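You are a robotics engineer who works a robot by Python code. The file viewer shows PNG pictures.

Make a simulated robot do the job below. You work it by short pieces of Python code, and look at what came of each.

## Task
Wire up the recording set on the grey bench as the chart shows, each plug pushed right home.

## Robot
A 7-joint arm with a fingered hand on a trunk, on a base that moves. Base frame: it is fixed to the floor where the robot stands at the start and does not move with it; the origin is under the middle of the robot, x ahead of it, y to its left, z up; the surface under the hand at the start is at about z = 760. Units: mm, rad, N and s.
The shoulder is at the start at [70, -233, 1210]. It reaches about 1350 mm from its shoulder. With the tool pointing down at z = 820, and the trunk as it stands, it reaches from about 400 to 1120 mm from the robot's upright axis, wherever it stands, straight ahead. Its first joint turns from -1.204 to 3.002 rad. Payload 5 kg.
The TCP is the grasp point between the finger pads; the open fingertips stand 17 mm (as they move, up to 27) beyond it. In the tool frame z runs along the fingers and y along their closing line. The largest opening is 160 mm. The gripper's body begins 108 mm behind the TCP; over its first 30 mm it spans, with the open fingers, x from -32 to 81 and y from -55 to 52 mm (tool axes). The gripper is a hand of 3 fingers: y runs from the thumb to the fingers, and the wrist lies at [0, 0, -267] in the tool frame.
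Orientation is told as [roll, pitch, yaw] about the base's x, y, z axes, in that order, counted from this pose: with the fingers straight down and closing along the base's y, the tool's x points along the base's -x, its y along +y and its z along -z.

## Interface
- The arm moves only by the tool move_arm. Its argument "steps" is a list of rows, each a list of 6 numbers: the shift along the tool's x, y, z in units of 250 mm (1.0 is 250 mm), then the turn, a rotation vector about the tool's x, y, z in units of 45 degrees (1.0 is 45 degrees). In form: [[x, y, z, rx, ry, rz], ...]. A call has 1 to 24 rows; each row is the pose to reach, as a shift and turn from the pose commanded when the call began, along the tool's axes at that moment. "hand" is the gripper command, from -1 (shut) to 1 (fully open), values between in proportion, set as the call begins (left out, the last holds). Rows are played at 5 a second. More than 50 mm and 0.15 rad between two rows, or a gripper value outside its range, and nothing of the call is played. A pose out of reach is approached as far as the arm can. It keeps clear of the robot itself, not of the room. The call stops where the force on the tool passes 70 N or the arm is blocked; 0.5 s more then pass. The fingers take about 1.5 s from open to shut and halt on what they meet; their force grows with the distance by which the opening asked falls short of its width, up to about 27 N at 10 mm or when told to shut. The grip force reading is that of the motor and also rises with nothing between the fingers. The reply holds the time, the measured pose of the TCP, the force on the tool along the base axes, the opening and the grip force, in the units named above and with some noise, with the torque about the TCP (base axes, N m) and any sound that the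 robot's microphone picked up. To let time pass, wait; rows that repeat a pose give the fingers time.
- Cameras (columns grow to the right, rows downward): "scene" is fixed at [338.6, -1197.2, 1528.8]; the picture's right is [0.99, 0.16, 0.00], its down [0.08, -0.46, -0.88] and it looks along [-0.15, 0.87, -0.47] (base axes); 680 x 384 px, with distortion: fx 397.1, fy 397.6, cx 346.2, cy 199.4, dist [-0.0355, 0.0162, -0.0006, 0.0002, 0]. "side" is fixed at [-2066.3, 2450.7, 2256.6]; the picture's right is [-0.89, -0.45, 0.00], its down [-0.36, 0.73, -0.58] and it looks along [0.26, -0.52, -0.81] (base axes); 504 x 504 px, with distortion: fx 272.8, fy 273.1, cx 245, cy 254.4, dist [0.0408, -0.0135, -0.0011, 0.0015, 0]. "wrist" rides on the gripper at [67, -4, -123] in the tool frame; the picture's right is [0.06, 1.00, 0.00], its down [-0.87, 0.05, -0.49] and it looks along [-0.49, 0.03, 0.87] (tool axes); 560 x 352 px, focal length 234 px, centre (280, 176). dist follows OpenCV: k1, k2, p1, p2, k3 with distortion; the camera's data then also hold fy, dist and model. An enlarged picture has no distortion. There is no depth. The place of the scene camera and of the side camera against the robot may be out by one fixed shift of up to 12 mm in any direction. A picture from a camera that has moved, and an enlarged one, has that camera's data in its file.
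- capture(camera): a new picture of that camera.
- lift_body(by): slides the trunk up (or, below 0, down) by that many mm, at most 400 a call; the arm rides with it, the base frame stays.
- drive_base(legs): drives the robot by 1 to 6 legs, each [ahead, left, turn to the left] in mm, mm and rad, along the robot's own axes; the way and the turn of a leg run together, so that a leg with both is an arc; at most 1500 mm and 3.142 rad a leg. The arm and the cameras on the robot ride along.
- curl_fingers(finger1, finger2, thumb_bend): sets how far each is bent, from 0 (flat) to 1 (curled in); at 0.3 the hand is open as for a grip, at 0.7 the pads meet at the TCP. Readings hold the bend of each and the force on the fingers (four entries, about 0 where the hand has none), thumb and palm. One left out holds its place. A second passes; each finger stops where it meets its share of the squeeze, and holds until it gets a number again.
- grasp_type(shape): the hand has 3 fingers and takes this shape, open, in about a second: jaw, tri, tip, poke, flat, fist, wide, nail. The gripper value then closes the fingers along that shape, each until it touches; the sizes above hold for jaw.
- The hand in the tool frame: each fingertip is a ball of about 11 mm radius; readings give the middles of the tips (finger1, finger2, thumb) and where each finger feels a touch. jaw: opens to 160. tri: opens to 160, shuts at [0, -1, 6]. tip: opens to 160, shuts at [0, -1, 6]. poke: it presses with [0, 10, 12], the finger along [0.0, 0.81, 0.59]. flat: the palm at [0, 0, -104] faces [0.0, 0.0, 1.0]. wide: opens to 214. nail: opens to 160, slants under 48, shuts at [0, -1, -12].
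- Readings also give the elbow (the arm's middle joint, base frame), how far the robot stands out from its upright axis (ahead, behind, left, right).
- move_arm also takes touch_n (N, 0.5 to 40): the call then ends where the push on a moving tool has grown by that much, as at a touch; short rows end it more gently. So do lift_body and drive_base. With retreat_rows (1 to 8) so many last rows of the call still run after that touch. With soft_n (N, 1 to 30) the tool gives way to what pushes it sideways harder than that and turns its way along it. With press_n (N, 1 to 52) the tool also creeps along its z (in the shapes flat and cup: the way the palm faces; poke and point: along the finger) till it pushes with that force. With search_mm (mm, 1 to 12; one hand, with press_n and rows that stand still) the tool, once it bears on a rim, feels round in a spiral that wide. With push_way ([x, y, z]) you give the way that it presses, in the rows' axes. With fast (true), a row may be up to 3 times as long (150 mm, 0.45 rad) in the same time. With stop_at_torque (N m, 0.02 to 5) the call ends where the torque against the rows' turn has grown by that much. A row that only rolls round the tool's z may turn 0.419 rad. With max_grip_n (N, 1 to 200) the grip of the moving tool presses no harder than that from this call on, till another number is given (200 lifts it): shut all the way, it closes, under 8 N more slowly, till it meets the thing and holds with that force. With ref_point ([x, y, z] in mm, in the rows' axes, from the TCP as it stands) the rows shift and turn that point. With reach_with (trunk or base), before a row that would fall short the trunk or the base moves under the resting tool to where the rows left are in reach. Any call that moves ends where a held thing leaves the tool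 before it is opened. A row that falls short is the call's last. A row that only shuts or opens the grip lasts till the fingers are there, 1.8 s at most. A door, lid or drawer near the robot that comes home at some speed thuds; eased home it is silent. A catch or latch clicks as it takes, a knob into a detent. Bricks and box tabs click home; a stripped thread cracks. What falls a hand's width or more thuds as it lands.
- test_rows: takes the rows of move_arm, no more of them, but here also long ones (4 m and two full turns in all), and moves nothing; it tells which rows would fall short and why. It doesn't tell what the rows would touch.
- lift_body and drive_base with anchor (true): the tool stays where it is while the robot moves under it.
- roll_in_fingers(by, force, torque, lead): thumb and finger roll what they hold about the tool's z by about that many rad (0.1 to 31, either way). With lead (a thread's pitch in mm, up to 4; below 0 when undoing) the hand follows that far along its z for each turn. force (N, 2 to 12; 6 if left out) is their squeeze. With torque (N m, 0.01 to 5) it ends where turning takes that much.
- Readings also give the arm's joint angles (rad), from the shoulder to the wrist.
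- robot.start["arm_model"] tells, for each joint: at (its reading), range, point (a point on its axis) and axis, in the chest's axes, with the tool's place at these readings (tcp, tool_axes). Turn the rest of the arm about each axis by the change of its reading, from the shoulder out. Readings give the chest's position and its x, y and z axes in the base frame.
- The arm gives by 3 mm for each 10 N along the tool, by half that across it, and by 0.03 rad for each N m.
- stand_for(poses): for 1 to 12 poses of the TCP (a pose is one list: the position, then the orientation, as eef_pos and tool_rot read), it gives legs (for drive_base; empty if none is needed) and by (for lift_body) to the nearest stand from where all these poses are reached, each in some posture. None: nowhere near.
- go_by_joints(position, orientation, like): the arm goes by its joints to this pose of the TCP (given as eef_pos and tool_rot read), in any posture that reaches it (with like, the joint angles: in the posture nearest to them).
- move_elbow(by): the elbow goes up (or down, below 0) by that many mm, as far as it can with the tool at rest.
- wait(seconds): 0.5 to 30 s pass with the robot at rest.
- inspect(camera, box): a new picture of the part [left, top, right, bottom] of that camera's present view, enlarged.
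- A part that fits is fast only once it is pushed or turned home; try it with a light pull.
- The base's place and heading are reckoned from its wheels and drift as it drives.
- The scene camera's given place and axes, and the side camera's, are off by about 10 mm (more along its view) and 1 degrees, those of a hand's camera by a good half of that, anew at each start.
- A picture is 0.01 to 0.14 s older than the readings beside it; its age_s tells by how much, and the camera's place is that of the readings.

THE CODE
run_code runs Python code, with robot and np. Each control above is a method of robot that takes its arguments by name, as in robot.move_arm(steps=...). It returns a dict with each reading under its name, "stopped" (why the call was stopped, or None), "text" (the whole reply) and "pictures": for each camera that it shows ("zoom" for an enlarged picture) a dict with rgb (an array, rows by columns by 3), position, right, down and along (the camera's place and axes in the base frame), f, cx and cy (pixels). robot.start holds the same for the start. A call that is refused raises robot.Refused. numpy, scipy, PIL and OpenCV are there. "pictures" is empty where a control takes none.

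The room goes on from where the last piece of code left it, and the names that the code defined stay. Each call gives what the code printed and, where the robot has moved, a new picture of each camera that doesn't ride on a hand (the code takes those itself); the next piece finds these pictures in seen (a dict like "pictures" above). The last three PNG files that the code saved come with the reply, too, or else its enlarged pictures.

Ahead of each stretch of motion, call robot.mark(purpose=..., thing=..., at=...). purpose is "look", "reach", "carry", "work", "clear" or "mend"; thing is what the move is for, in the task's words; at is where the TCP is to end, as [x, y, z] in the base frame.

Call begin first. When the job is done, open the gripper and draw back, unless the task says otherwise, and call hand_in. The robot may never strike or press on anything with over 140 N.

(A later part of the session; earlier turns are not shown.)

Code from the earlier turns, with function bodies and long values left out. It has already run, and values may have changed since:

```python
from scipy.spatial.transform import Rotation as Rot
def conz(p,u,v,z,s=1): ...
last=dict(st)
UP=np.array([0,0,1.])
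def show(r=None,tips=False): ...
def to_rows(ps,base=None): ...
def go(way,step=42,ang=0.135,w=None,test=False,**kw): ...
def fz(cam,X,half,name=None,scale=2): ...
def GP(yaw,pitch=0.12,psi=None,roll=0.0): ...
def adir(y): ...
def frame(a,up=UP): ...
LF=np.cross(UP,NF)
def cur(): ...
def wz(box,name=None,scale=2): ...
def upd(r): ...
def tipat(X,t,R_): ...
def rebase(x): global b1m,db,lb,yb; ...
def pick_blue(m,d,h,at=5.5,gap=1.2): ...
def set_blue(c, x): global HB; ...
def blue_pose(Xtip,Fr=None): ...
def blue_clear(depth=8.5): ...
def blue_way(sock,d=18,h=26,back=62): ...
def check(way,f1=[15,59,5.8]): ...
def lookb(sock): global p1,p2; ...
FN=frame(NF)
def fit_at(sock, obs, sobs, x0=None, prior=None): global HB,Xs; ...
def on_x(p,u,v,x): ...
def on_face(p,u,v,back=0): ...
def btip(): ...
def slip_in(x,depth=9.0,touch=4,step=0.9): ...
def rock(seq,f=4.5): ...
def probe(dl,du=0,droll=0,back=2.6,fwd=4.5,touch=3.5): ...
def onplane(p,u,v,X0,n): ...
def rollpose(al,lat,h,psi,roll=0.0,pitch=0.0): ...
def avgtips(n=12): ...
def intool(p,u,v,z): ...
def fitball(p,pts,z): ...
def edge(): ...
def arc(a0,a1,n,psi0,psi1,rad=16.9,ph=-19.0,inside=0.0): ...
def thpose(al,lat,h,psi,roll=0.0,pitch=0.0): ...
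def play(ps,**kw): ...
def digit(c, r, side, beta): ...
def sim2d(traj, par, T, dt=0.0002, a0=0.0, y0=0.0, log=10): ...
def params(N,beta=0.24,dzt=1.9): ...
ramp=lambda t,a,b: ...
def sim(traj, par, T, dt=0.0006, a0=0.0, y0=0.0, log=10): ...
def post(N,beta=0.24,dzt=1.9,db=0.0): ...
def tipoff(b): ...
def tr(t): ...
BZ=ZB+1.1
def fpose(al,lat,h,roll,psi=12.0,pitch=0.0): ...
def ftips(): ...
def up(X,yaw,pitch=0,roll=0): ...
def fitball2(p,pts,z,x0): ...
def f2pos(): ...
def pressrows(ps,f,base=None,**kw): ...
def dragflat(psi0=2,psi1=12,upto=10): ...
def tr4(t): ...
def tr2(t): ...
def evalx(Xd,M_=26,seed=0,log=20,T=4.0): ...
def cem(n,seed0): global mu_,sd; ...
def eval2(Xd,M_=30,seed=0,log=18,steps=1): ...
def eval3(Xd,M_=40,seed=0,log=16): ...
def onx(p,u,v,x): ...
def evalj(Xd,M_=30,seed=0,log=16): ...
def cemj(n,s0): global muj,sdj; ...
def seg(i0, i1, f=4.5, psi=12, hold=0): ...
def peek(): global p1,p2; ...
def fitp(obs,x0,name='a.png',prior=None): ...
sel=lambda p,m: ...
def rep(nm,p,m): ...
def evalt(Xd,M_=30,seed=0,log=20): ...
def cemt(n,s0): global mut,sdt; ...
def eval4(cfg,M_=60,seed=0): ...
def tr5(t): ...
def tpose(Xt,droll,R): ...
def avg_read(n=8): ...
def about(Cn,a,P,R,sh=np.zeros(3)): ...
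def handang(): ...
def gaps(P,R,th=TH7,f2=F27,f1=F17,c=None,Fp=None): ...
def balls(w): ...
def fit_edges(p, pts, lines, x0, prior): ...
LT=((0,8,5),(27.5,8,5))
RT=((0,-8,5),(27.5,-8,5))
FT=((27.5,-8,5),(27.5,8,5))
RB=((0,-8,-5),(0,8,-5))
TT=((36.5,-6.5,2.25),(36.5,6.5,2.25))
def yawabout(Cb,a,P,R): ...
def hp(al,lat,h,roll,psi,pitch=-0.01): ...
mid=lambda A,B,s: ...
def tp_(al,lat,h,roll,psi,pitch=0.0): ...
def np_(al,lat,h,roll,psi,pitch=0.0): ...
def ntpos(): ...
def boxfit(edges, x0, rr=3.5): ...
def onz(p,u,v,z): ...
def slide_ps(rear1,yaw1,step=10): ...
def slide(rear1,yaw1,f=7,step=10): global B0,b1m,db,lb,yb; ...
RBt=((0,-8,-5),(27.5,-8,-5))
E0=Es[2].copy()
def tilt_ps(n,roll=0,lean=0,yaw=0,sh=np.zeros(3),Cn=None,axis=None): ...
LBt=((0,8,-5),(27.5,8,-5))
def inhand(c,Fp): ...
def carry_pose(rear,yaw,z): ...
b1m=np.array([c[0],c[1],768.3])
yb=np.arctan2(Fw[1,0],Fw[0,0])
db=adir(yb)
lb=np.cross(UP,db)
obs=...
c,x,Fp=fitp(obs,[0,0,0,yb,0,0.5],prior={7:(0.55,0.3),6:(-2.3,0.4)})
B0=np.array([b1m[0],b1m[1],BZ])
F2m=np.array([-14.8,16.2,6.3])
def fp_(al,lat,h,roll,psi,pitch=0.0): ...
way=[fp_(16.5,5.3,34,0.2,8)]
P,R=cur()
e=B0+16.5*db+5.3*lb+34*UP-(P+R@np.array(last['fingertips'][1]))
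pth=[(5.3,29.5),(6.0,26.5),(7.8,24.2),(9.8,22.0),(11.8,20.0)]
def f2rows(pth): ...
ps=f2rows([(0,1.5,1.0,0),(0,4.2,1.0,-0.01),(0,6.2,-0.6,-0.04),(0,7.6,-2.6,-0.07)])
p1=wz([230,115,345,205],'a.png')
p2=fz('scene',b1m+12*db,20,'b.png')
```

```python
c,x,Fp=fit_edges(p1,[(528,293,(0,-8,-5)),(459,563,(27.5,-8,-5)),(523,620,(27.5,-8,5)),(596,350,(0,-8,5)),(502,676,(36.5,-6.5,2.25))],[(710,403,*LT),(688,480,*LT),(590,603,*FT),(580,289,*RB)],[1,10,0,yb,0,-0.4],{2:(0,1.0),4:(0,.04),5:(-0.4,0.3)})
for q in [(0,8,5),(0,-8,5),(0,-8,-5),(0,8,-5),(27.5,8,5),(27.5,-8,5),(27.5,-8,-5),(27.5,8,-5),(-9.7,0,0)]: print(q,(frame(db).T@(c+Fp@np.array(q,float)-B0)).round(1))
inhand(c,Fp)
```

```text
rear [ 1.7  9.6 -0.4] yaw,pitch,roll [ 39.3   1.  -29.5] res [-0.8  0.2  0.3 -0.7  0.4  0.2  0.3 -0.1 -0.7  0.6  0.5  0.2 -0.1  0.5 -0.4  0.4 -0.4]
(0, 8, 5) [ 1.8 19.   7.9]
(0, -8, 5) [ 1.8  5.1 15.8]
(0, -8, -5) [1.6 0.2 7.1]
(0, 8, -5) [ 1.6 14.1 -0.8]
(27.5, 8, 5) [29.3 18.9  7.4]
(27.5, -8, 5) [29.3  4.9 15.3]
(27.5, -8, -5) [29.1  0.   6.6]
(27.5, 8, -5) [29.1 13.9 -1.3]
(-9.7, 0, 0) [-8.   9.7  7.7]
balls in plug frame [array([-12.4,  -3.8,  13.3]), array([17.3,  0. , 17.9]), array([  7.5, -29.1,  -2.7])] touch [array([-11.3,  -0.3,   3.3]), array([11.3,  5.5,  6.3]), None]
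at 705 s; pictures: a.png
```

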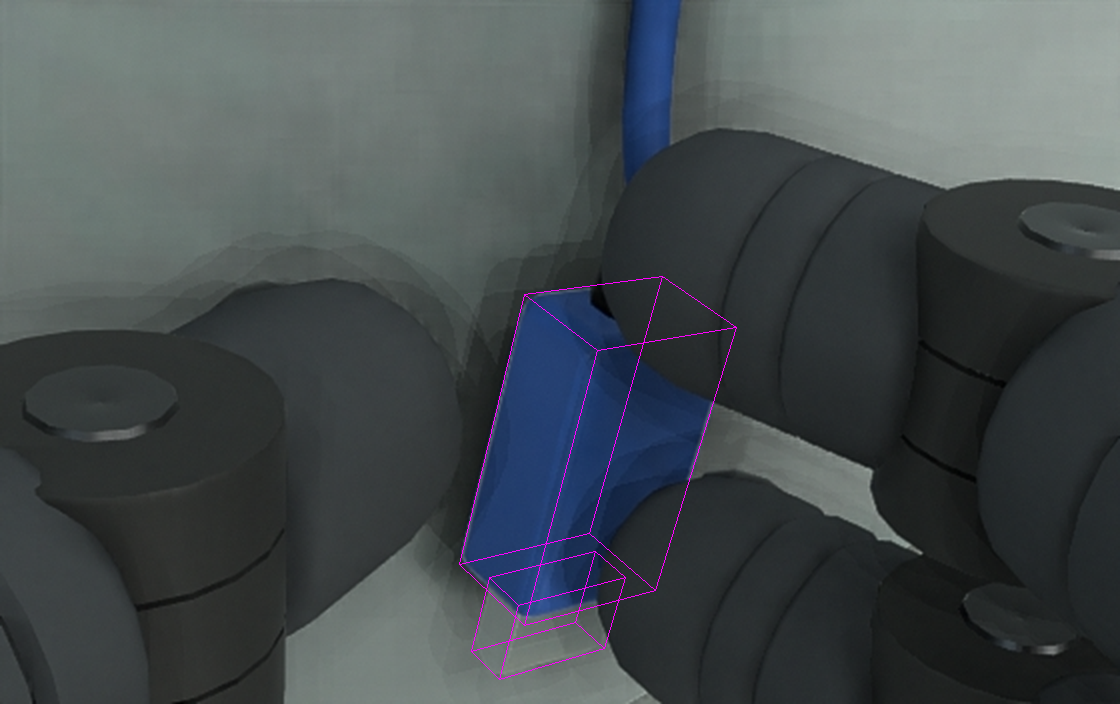

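```python
robot.mark(purpose='mend',thing='other blue plug, laid flat',at=[757,457,786])
ps=f2rows([(0,-2.2,0.8,0.01),(0,-4.4,1.2,0.02),(0,-6.6,1.5,0.03),(0,-8.2,1.7,0.03)])
r=upd(robot.move_arm(steps=to_rows(ps))); show(); ftips()
p1=wz([230,115,345,205],'a.png')
p2=fz('scene',b1m+12*db,20,'b.png')
```

```text
t 706.7 pos [757.8, 455.7, 783.2] rot [0.152, -0.026, 0.827] F [0.1, 0.6, 0.3] T [-0.01, -0.01, 0.02] w 8.3 grip 0.0 stop None
   q [1.782, 0.695, -2.145, 1.379, -1.166, 0.389, -0.143] tips [[14.6, 14.8, 6.7], [-14.8, 12.8, 5.8], [-0.2, -16.3, 5.3]] ff [0.1, 0.2, 0.1, 0.0, 0.1, 0.0]
tips (along,left,h) [array([-11.8 ,   3.93,  19.59]), array([17.6 ,  5.78, 20.88]), array([  7.1 , -24.74,  16.6 ])] touch []
at 707 s; pictures: scene, side, a.png, b.png
```

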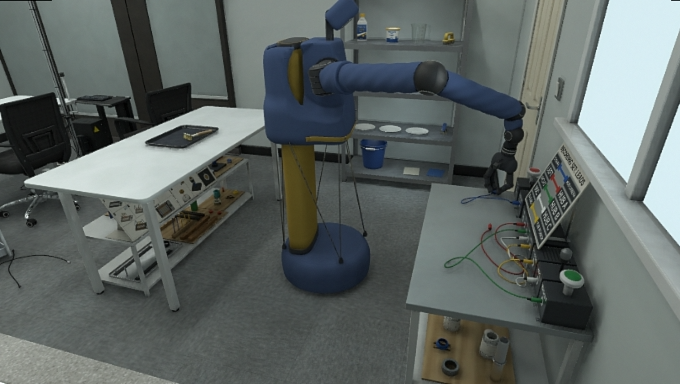

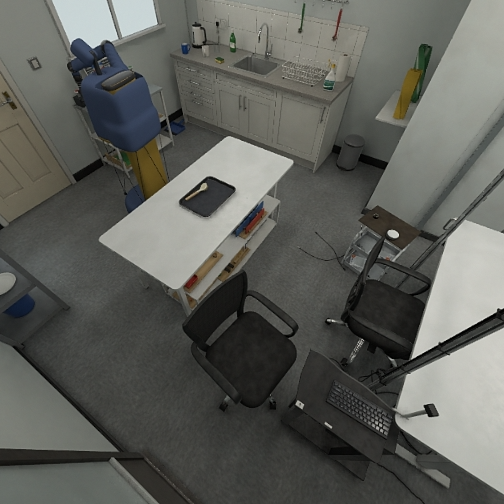

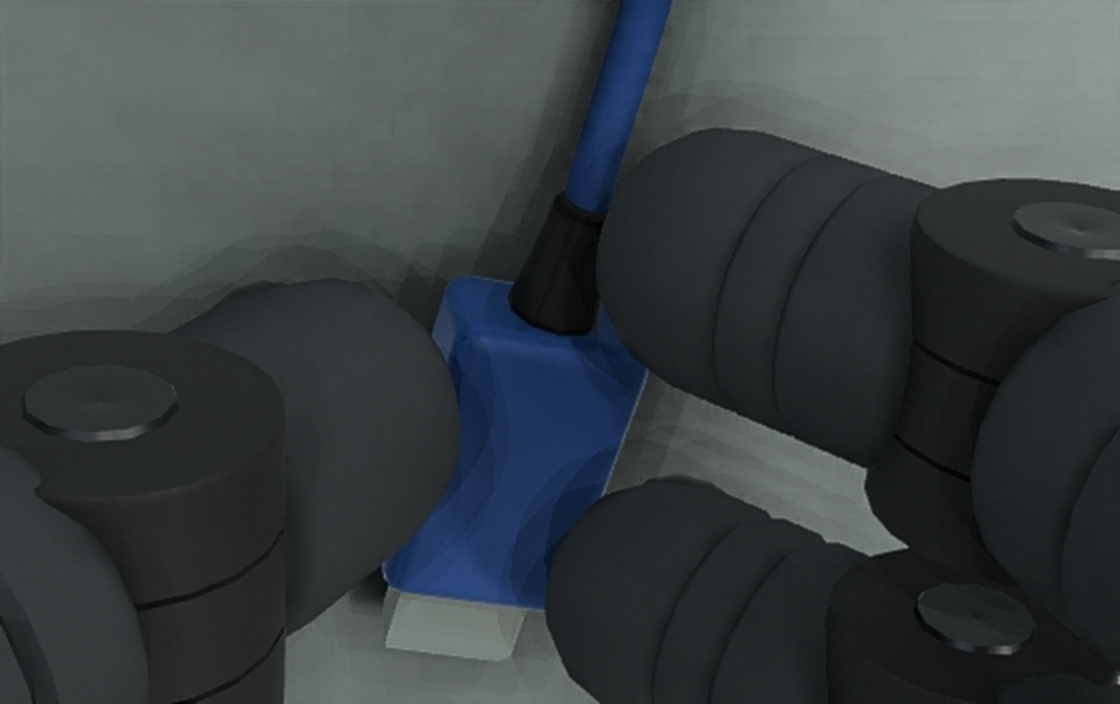

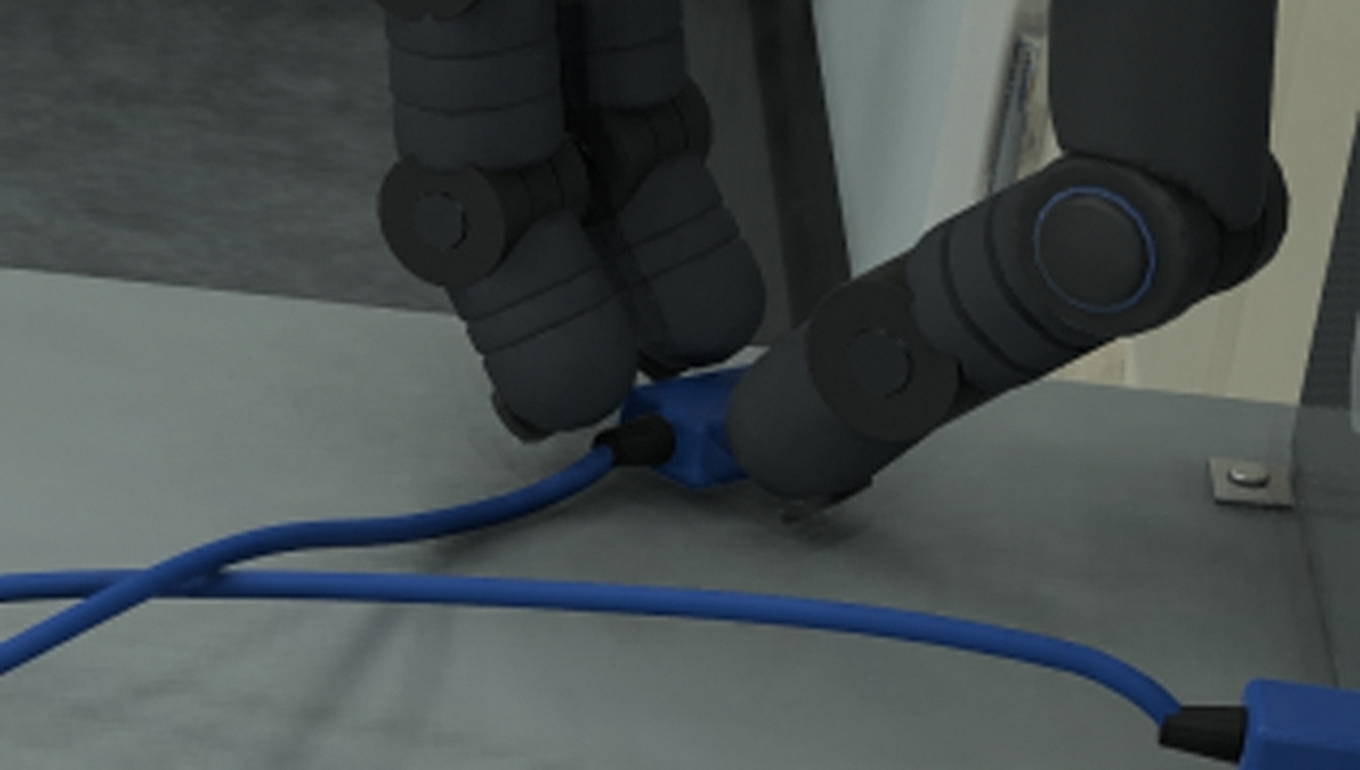

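```python
c,x,Fp=fit_edges(p1,[(453,274,(0,-8,-5)),(385,591,(27.5,-8,5)),(466,335,(0,-8,5)),(448,654,(36.5,0,2.25))],[(645,378,*LT),(605,488,*LT),(545,609,*FT),(505,281,*RB),(436,325,*RBt),(600,349,(0,-8,5),(0,8,5))],[1,-7,-2,yb,0,0],{2:(-2.5,1.0),4:(0,.04),5:(0,0.3)})
for q in [(0,8,5),(0,-8,5),(0,-8,-5),(0,8,-5),(27.5,8,5),(27.5,-8,5),(27.5,-8,-5),(27.5,8,-5),(-9.7,0,0)]: print(q,(frame(db).T@(c+Fp@np.array(q,float)-B0)).round(1))
inhand(c,Fp)
```

```text
rear [ 0.9 -4.7 -2.6] yaw,pitch,roll [36.5  3.9 -1.1] res [-0.3 -0.4  1.   0.1  0.4 -0.9 -0.3  0.6 -0.4 -0.4 -0.2  0.   0.1 -0.7 -0.1  1.7 -0.1]
(0, 8, 5) [ 1.7  3.3 10.1]
(0, -8, 5) [  0.8 -12.6  10.4]
(0, -8, -5) [  0.1 -12.8   0.4]
(0, 8, -5) [1.  3.2 0.1]
(27.5, 8, 5) [29.1  1.8  8.2]
(27.5, -8, 5) [ 28.2 -14.2   8.5]
(27.5, -8, -5) [ 27.5 -14.3  -1.4]
(27.5, 8, -5) [28.4  1.6 -1.7]
(-9.7, 0, 0) [-8.8 -4.2  5.9]
Traceback (most recent call last):
  File "code430", line 3, in <module>
    inhand(c,Fp)
    ~~~~~~^^^^^^
  File "code404", line 3, in inhand
    P,R=cur(); print('balls in plug frame',[(Fp.T@(P+R@np.array(t)-c)).round(1) for t in last['fingertips']],'touch',[None if t is None else (Fp.T@(P+R@np.array(t)-c)).round(1) for t in last['touch']])
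                                                                                                                                                                                          ~~~~^^^^^^^^^
KeyError: 'touch'
at 707 s; pictures: a.png
```

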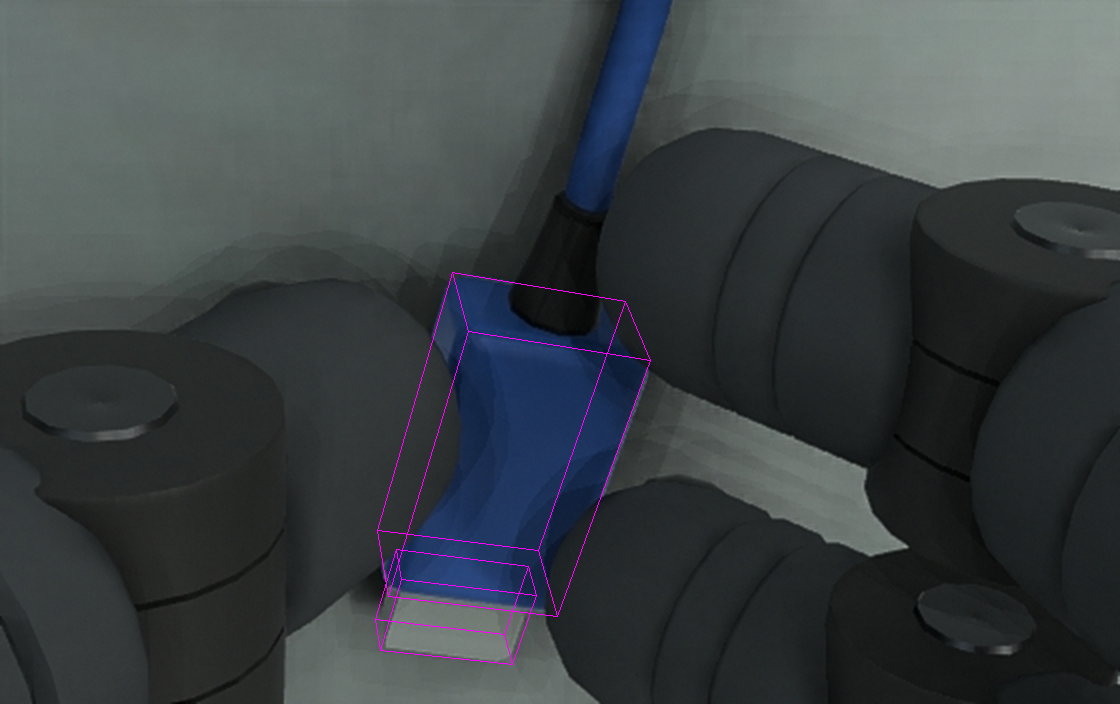

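```python
def inhand(c,Fp):
    P,R=cur(); print('balls in plug frame',[(Fp.T@(P+R@np.array(t)-c)).round(1) for t in last['fingertips']],'touch',[None if t is None else (Fp.T@(P+R@np.array(t)-c)).round(1) for t in last.get('touch',[])])
robot.mark(purpose='reach',thing='other blue plug',at=[757,459,779])
ps=f2rows([(-0.2,1.5,-1.5,-0.04),(-0.4,2.8,-3.7,-0.09),(-0.6,3.5,-6,-0.135),(-0.7,3.6,-8.6,-0.16)])
P,R=cur(); Cn=P.copy()
ps=[(Cn+Rot.from_euler('z',-0.0125*(i+1)).as_matrix()@(p-Cn),Rot.from_euler('z',-0.0125*(i+1)).as_matrix()@r_) for i,(p,r_) in enumerate(ps)]
r=upd(robot.move_arm(steps=to_rows(ps))); show()
rebase(x); B0=np.array([b1m[0],b1m[1],BZ]); ftips()
r=pressrows([cur()]*4,7); handang()
p1=wz([240,135,335,215],'a.png')
p2=fz('scene',b1m+12*db,20,'b.png')
```

```text
t 708.2 pos [755.9, 458.3, 779.9] rot [-0.003, -0.001, 0.78] F [-0.2, -0.2, 2.3] T [-0.03, -0.04, 0.02] w 9.1 grip 0.2 stop None
   q [1.798, 0.7, -2.147, 1.492, -1.155, 0.195, 0.002] tips [[14.6, 14.8, 6.7], [-15.0, 16.8, 6.1], [-0.2, -16.3, 5.3]] ff [0.1, 1.0, 0.0, 0.0, 1.9, 0.0]
tips (along,left,h) [array([-12.38,  10.95,  12.88]), array([16.63, 17.17, 13.47]), array([  6.71, -17.71,  14.43])] touch [None, array([17.45,  7.98, 11.02]), array([ 7.07, -8.98, 11.09])]
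t 709.5 pos [754.6, 456.9, 778.1] rot [-0.008, 0.0, 0.781] F [-0.5, -0.8, 6.0] T [-0.06, -0.03, 0.0] w 11.1 grip 6.2 stop None
   q [1.796, 0.7, -2.147, 1.491, -1.154, 0.192, 0.002] tips [[14.6, 15.8, 6.8], [-15.2, 15.5, 6.1], [-0.2, -16.3, 5.3]] ff [0.4, 3.2, 0.1, 0.1, 7.1, 0.1]
f2 ball [17.1 13.  12.4]
tips (along,left,h) [array([-13.72,  11.88,  11.57]), array([15.81, 15.87, 12.27]), array([  5.54, -17.75,  13.3 ])] touch [array([-12.08,   2.69,   7.04]), array([15.4 , 10.33,  8.31]), array([  6.35, -16.38,   4.09])]
lean-back 0.001 psi 8.3 roll -0.007
at 710 s; pictures: scene, side, a.png, b.png
```

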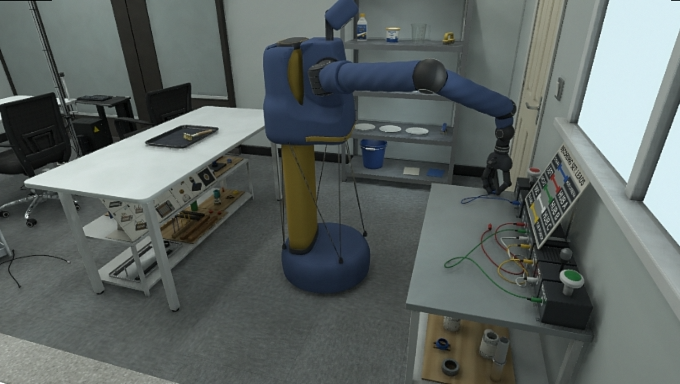

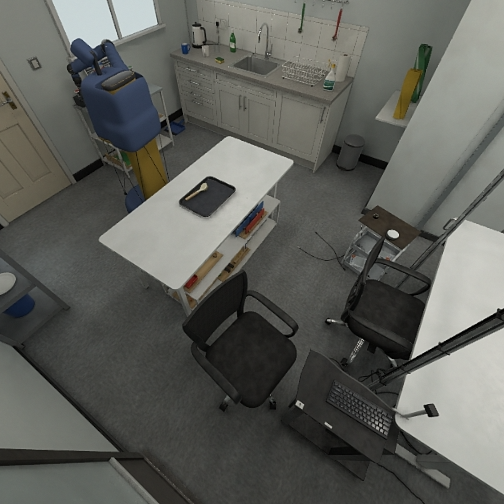

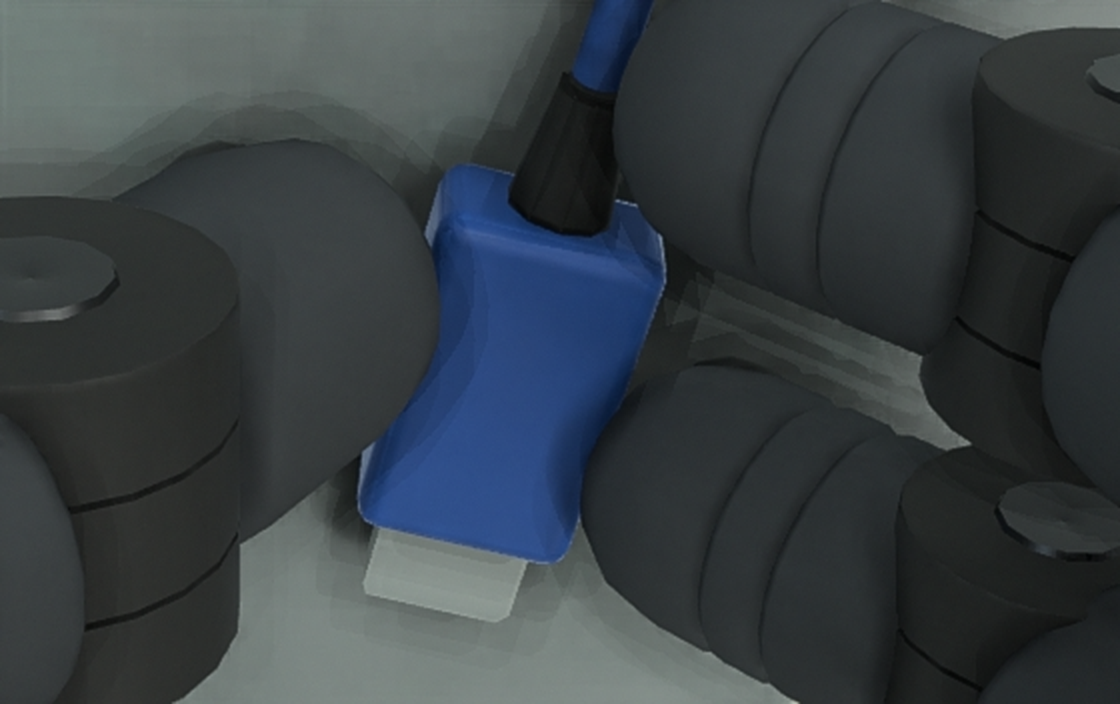

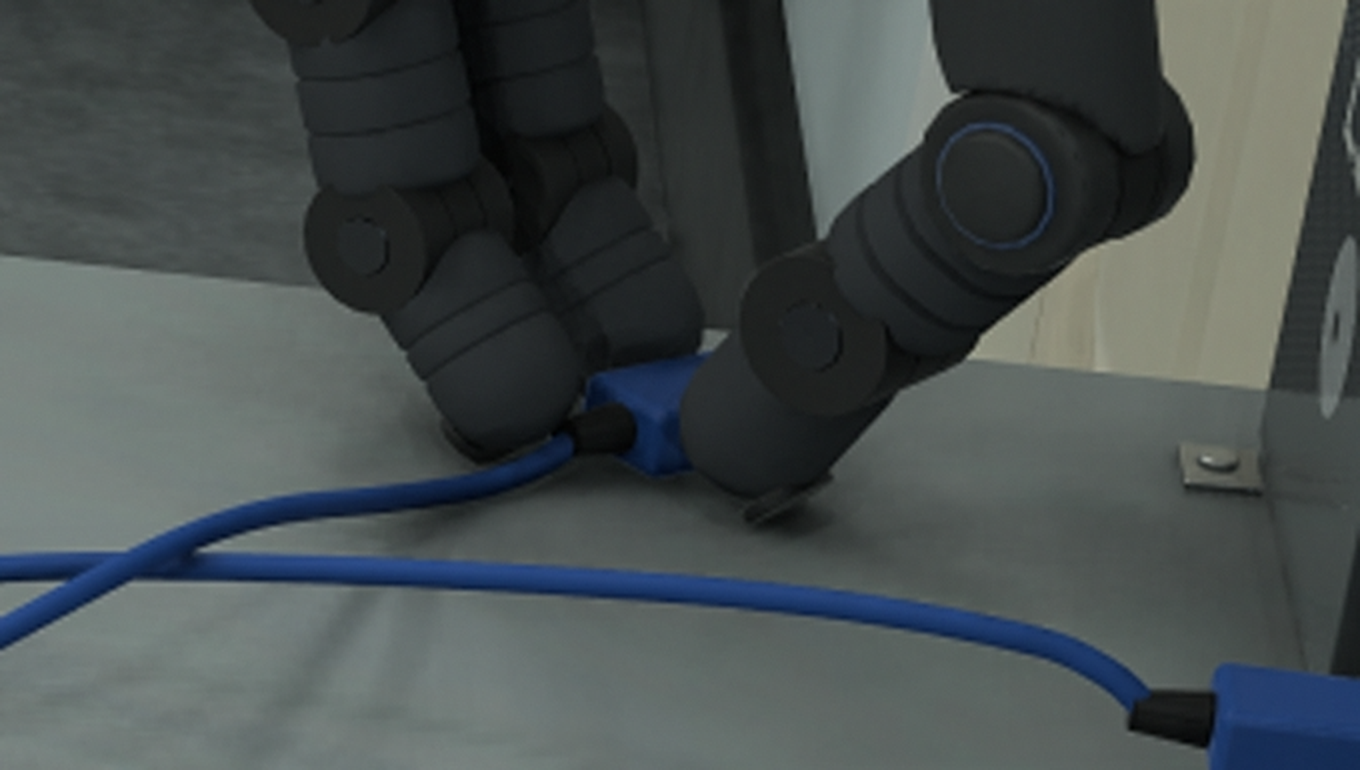

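```python
c,x,Fp=fit_edges(p1,[],[(664,292,*LT),(628,380,*LT),(570,545,*LT),(378,526,*FT),(545,562,*FT),(364,485,*RT),(470,165,*RB),(505,171,*RB),(625,200,*RB),(430,215,*RBt),(378,597,*TT),(490,622,*TT)],[0,0,0,yb,0,0],{2:(-2.8,.6),4:(0,.03),5:(0,0.06)})
inhand(c,Fp); rebase(x); B0=np.array([b1m[0],b1m[1],BZ]); print(b1m)
y1=np.radians(-13.5); r1_=np.array([750.,515,b1m[2]])
off=((r1_+17*adir(y1)+8*np.cross(UP,adir(y1)))-E0)@LF; r1_=r1_+(0.5-off)*LF; print(r1_)
robot.mark(purpose='carry',thing='other blue plug to the bench edge',at=[float(r1_[0]),float(r1_[1]),779])
r=slide(r1_[:2],y1,f=6.5,step=6)
p1=wz([240,120,380,220],'a.png')
p2=fz('scene',[740,490,770],45,'b.png')
```

```text
rear [-1.   0.7 -2.9] yaw,pitch,roll [32.5  2.  -1.9] res [-0.7 -0.2 -0.9 -0.3 -0.4  1.1  0.8  0.3  0.2  0.8 -0.5 -0.3 -0.1  1.1 -0.6]
balls in plug frame [array([-13.6,  10.1,   6.4]), array([15.5, 16. ,  8.3]), array([  7.6, -18.2,   7.9])] touch [array([-11.2,   1.2,   1.7]), array([15.6, 10.6,  4.2]), array([  8.6, -16.5,  -1.2])]
[752.84 467.62 768.3 ]
[750.22 516.67 768.3 ]
t 712.4 pos [751.4, 501.4, 778.4] rot [-0.009, 0.0, -0.016] F [0.4, -1.5, 6.1] T [-0.09, -0.02, 0.02] w 11.6 grip 4.4 stop None
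   q [1.71, 0.684, -1.988, 1.501, -1.258, 0.119, 0.827] tips [[15.4, 14.5, 5.9], [-15.2, 15.5, 6.1], [-0.3, -18.6, 5.0]] ff [0.7, 2.1, 0.0, 0.0, 7.4, 0.0]
tips (along,left,h) [array([-13.34,   7.65,  12.71]), array([16.3 , 15.29, 12.48]), array([  9.2 , -21.22,  13.92])] touch [array([-9.33, -0.22,  8.19]), array([16.2 ,  6.14, 11.47]), array([  8.96, -16.96,   5.28])]
lean-back 0.002 psi 12.6 roll -0.010
at 712 s; pictures: scene, side, a.png, b.png
```

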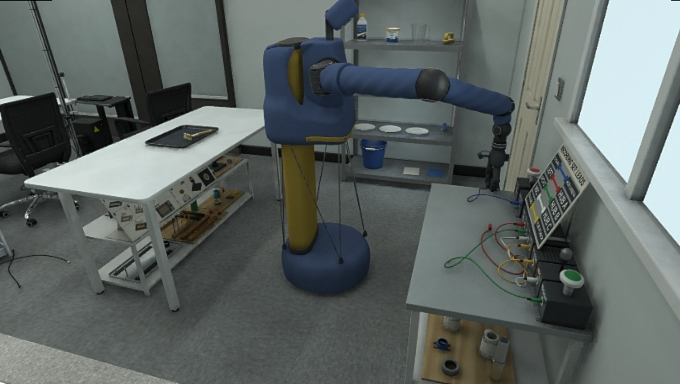

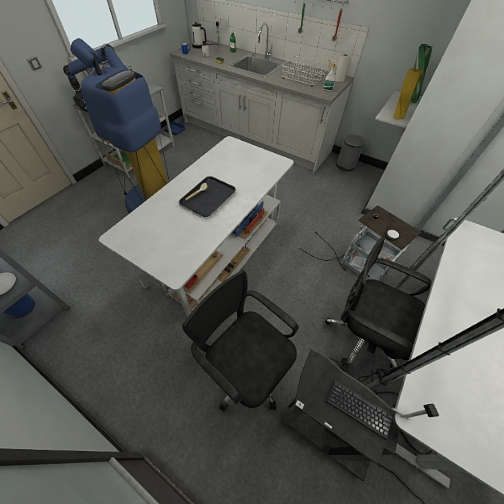

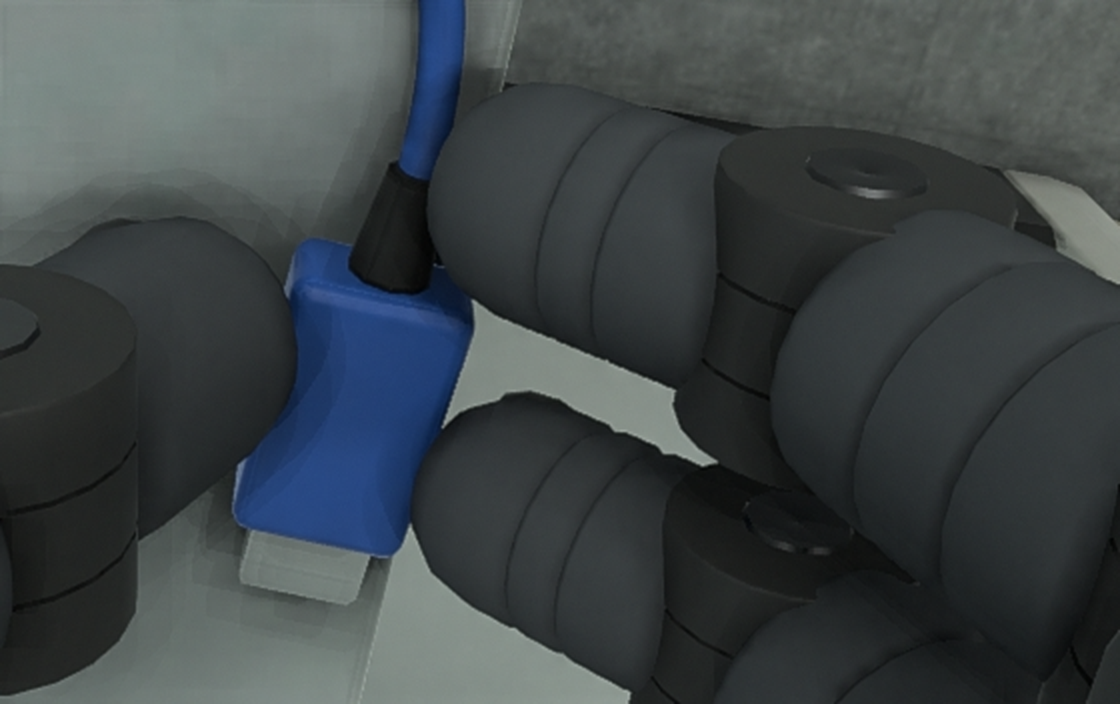

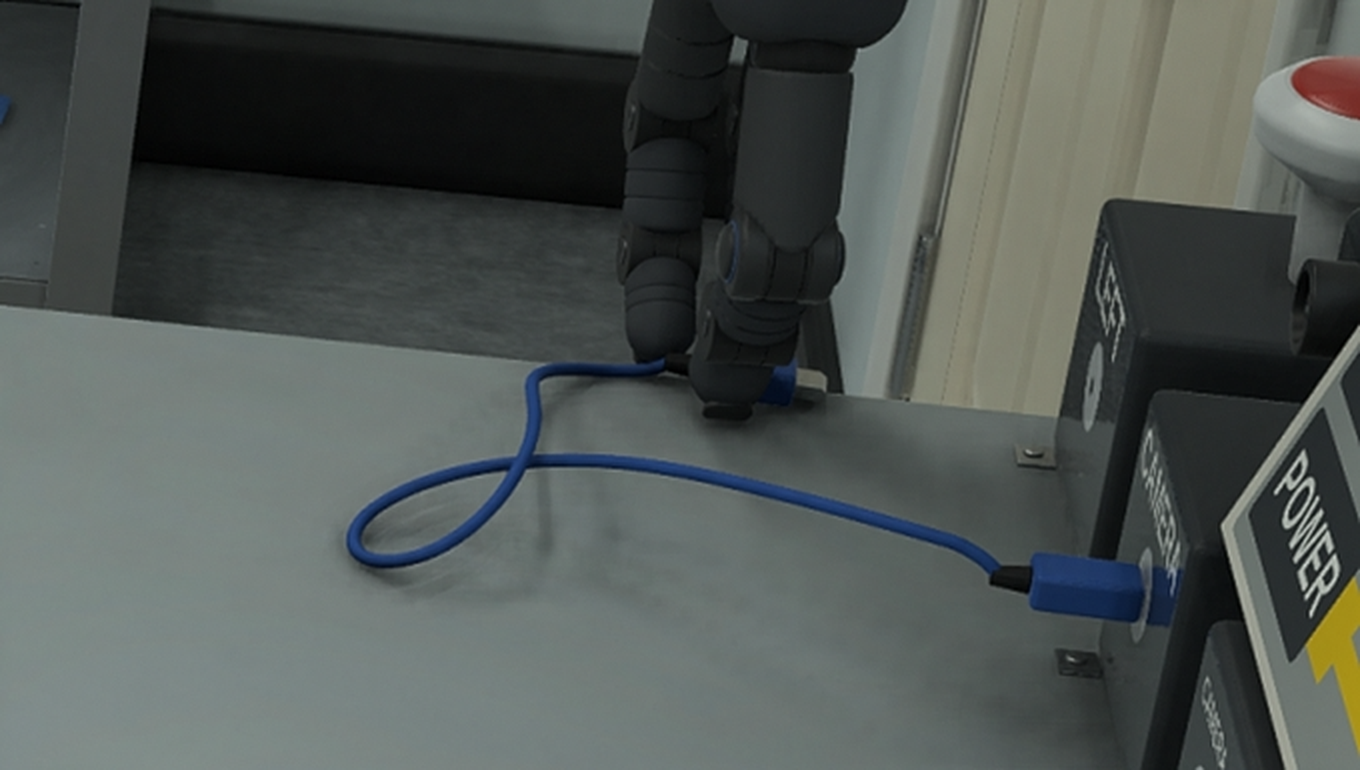

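```python
Es=np.array([conz(p1,u,v,BZ,2) for u,v in [(390,562),(361,703),(504,80),(522,0)]]); print([(e-E0)@LF for e in Es])
c,x,Fp=fit_edges(p1,[],[(470,335,*LT),(444,420,*LT),(402,540,*LT),(246,528,*FT),(382,557,*FT),(238,490,*RT),(315,238,*RB),(348,244,*RB),(290,270,*RBt),(252,587,*TT),(342,604,*TT)],[0,0,-3,yb,0,0],{2:(-3,.5),4:(0,.03),5:(0,0.06)})
ov=[((c+Fp@np.array(q,float))-Es[0])@LF for q in [(0,8,-5),(17,8,-5),(27.5,8,-5)]]; print(ov); inhand(c,Fp)
rebase(x); B0=np.array([b1m[0],b1m[1],BZ])
robot.mark(purpose='reach',thing='other blue plug',at=[751,507,774])
r=pressrows(tilt_ps(8,roll=-0.26,lean=0.11,yaw=0.0,sh=(1.2-ov[1])*LF),6.5); handang()
P,R=cur(); print('balls rel edge',[(FN.T@(P+R@np.array(t)-E0)).round(1) for t in last['fingertips']])
p1=wz([240,120,380,220],'a.png')
p2=fz('scene',[755,515,770],30,'b.png')
```

```text
[np.float64(-0.9223989411533006), np.float64(-0.49610718908608314), np.float64(-0.7954354247619362), np.float64(-0.8568048073119184)]
rear [ 1.2 -2.2 -3. ] yaw,pitch,roll [-11.9   1.5  -1.4] res [-0.2 -0.9 -0.6 -0.3 -0.   1.2  0.6  0.3  0.5 -0.3 -0.5 -0.   0.9 -0.4]
[np.float64(0.7923607728799801), np.float64(-0.5354137583194565), np.float64(-1.3555097922955803)]
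balls in plug frame [array([-14.4,  10.1,   7.7]), array([15.4, 16.9,  8.4]), array([  7.3, -19.4,   8.8])] touch [array([-10.5,   2.3,   3.1]), array([15.1,  7.8,  7.2]), array([  7.4, -14.9,   0.2])]
t 714.5 pos [750.5, 506.5, 776.1] rot [-0.272, -0.046, 0.003] F [-0.5, 3.9, 10.2] T [0.1, 0.1, -0.09] w 11.3 grip 5.0 stop None
   q [1.731, 0.562, -2.056, 1.522, -1.374, -0.049, 0.951] tips [[14.7, 13.3, 5.0], [-14.8, 15.5, 6.3], [-0.3, -18.6, 5.0]] ff [8.6, 3.2, 0.0, 0.1, 6.3, 0.0]
f2 ball [16.2 17.5  9.1]
tips (along,left,h) [array([-14.14,  12.14,   8.36]), array([14.39, 20.03,  7.91]), array([  6.51, -14.86,  17.67])] touch [array([-14.71,   6.44,   0.66]), array([15.58, 11.76,  9.28]), array([ 5.68, -5.71, 13.6 ])]
lean-back 0.101 psi 10.9 roll -0.259
balls rel edge [array([-7.6,  5.2,  8.4]), array([21.4, 10.8,  7.9]), array([ 10.9, -23.3,  17.7])]
at 715 s; pictures: scene, side, a.png, b.png
```

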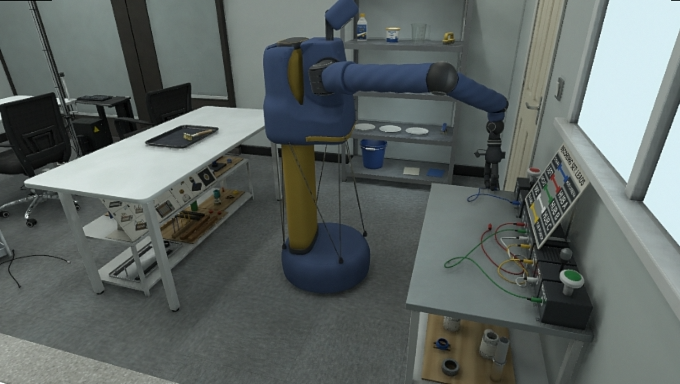

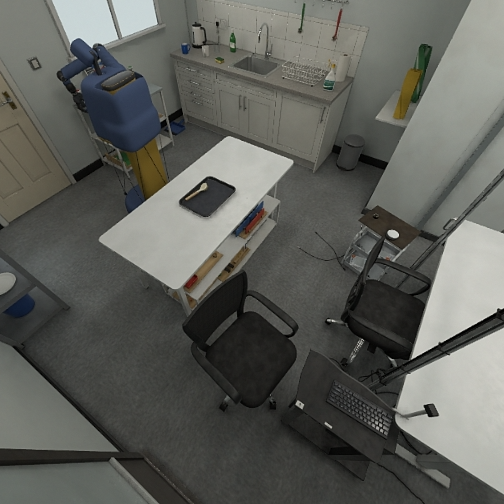

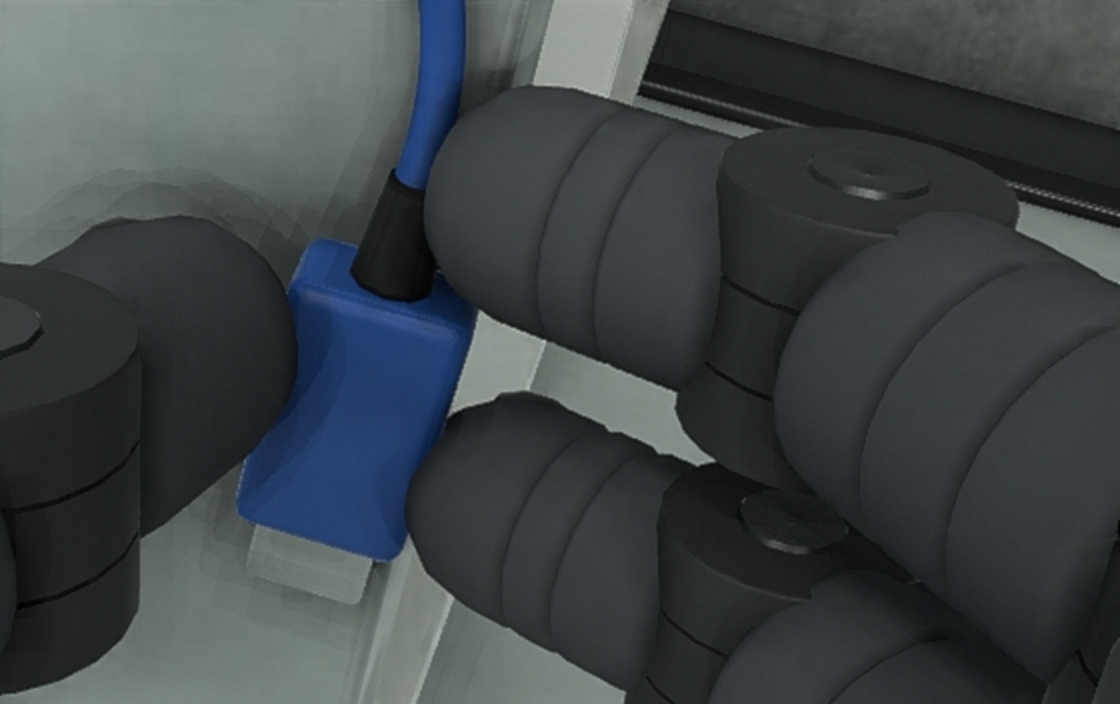

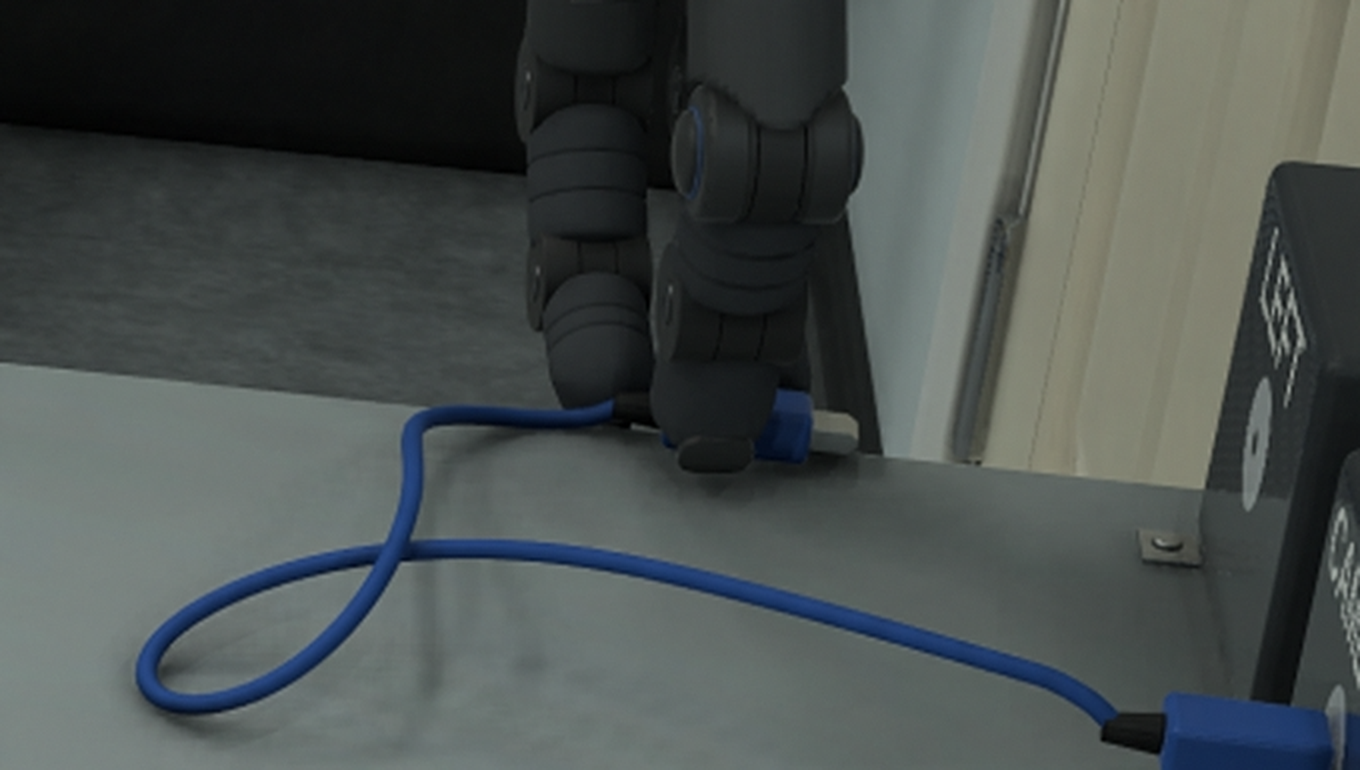

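```python
Es=np.array([conz(p1,u,v,BZ,2) for u,v in [(384,600),(360,703),(515,60),(528,0)]]); print([(e-E0)@LF for e in Es])
c,x,Fp=fit_edges(p1,[],[(246,521,*FT),(382,560,*FT),(241,485,*RT),(291,287,*RT),(325,240,*RB),(352,246,*RB),(256,577,*TT),(350,603,*TT),(476,322,*LBt),(402,550,*LT),(315,298,(0,-8,5),(0,8,5)),(445,335,(0,-8,5),(0,8,5))],[0,2,-2,yb,0,-0.2],{2:(-1.5,1.0),4:(0,.04),5:(-0.2,0.2)})
for q in [(0,8,-5),(27.5,8,-5),(0,-8,-5),(27.5,-8,-5)]: print(q,FN.T@((c+Fp@np.array(q,float))-E0))
inhand(c,Fp)
```

```text
[np.float64(0.14333956427444694), np.float64(0.37476289423692843), np.float64(-0.3591859349467901), np.float64(-0.5302874842127785)]
rear [-0.7  2.3 -1.5] yaw,pitch,roll [-10.2   2.4  -4.6] res [-0.2 -0.8  1.1  0.4  0.6  0.1  0.3 -0.4 -1.1 -0.3  0.4 -0.1 -0.   1.   0.6]
(0, 8, -5) [5.15 1.89 0.77]
(27.5, 8, -5) [32.59  0.52 -0.36]
(0, -8, -5) [  4.41 -14.04   2.05]
(27.5, -8, -5) [ 31.85 -15.41   0.91]
balls in plug frame [array([-13.2,  10.1,   2.2]), array([15.5, 17.1,  3.5]), array([  6.3, -18.2,  10.1])] touch [array([-13.6,   5.1,  -5.9]), array([16.4,  8.7,  4.3]), array([ 5.9, -8.7,  6.8])]
at 715 s; pictures: a.png
```

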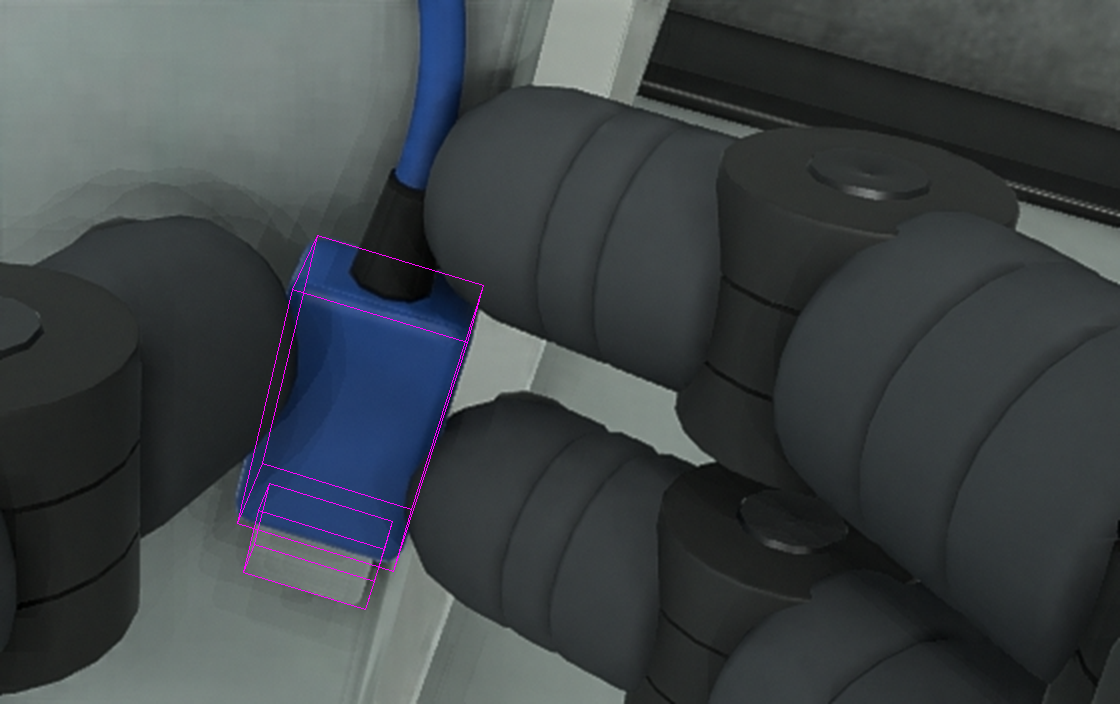

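```python
rebase(x); B0=np.array([b1m[0],b1m[1],BZ])
ps=tilt_ps(3,roll=-0.02,yaw=-0.04,sh=2.2*LF-1.5*UP); ps+=[ps[-1]]*3
r=pressrows(ps,8); handang()
P,R=cur(); print('balls rel edge',[(FN.T@(P+R@np.array(t)-E0)).round(1) for t in last['fingertips']])
p1=wz([240,120,380,220],'a.png')
p2=fz('scene',[755,515,770],30,'b.png')
```

```text
t 719.7 pos [752.7, 509.0, 776.2] rot [-0.298, -0.05, -0.036] F [-0.8, -0.6, 8.5] T [0.0, 0.0, -0.02] w 13.0 grip 8.7 stop None
   q [1.726, 0.541, -2.058, 1.504, -1.396, -0.049, 0.995] tips [[15.4, 12.9, 4.3], [-15.3, 14.2, 4.7], [-0.3, -18.6, 5.0]] ff [4.0, 4.4, 0.1, 0.0, 10.1, 0.0]
f2 ball [18.9 15.7  8.3]
tips (along,left,h) [array([-12.41,  12.15,   8.26]), array([17.82, 17.6 ,  9.01]), array([  6.98, -15.71,  17.59])] touch [array([-10.05,   5.39,   4.52]), array([17.81,  9.02,  9.57]), array([ 7.68, -6.97, 12.86])]
lean-back 0.088 psi 7.0 roll -0.289
balls rel edge [array([-6.8,  7.1,  8.3]), array([23.7, 11. ,  9. ]), array([ 11.2, -21.7,  17.6])]
at 720 s; pictures: scene, side, a.png, b.png
```

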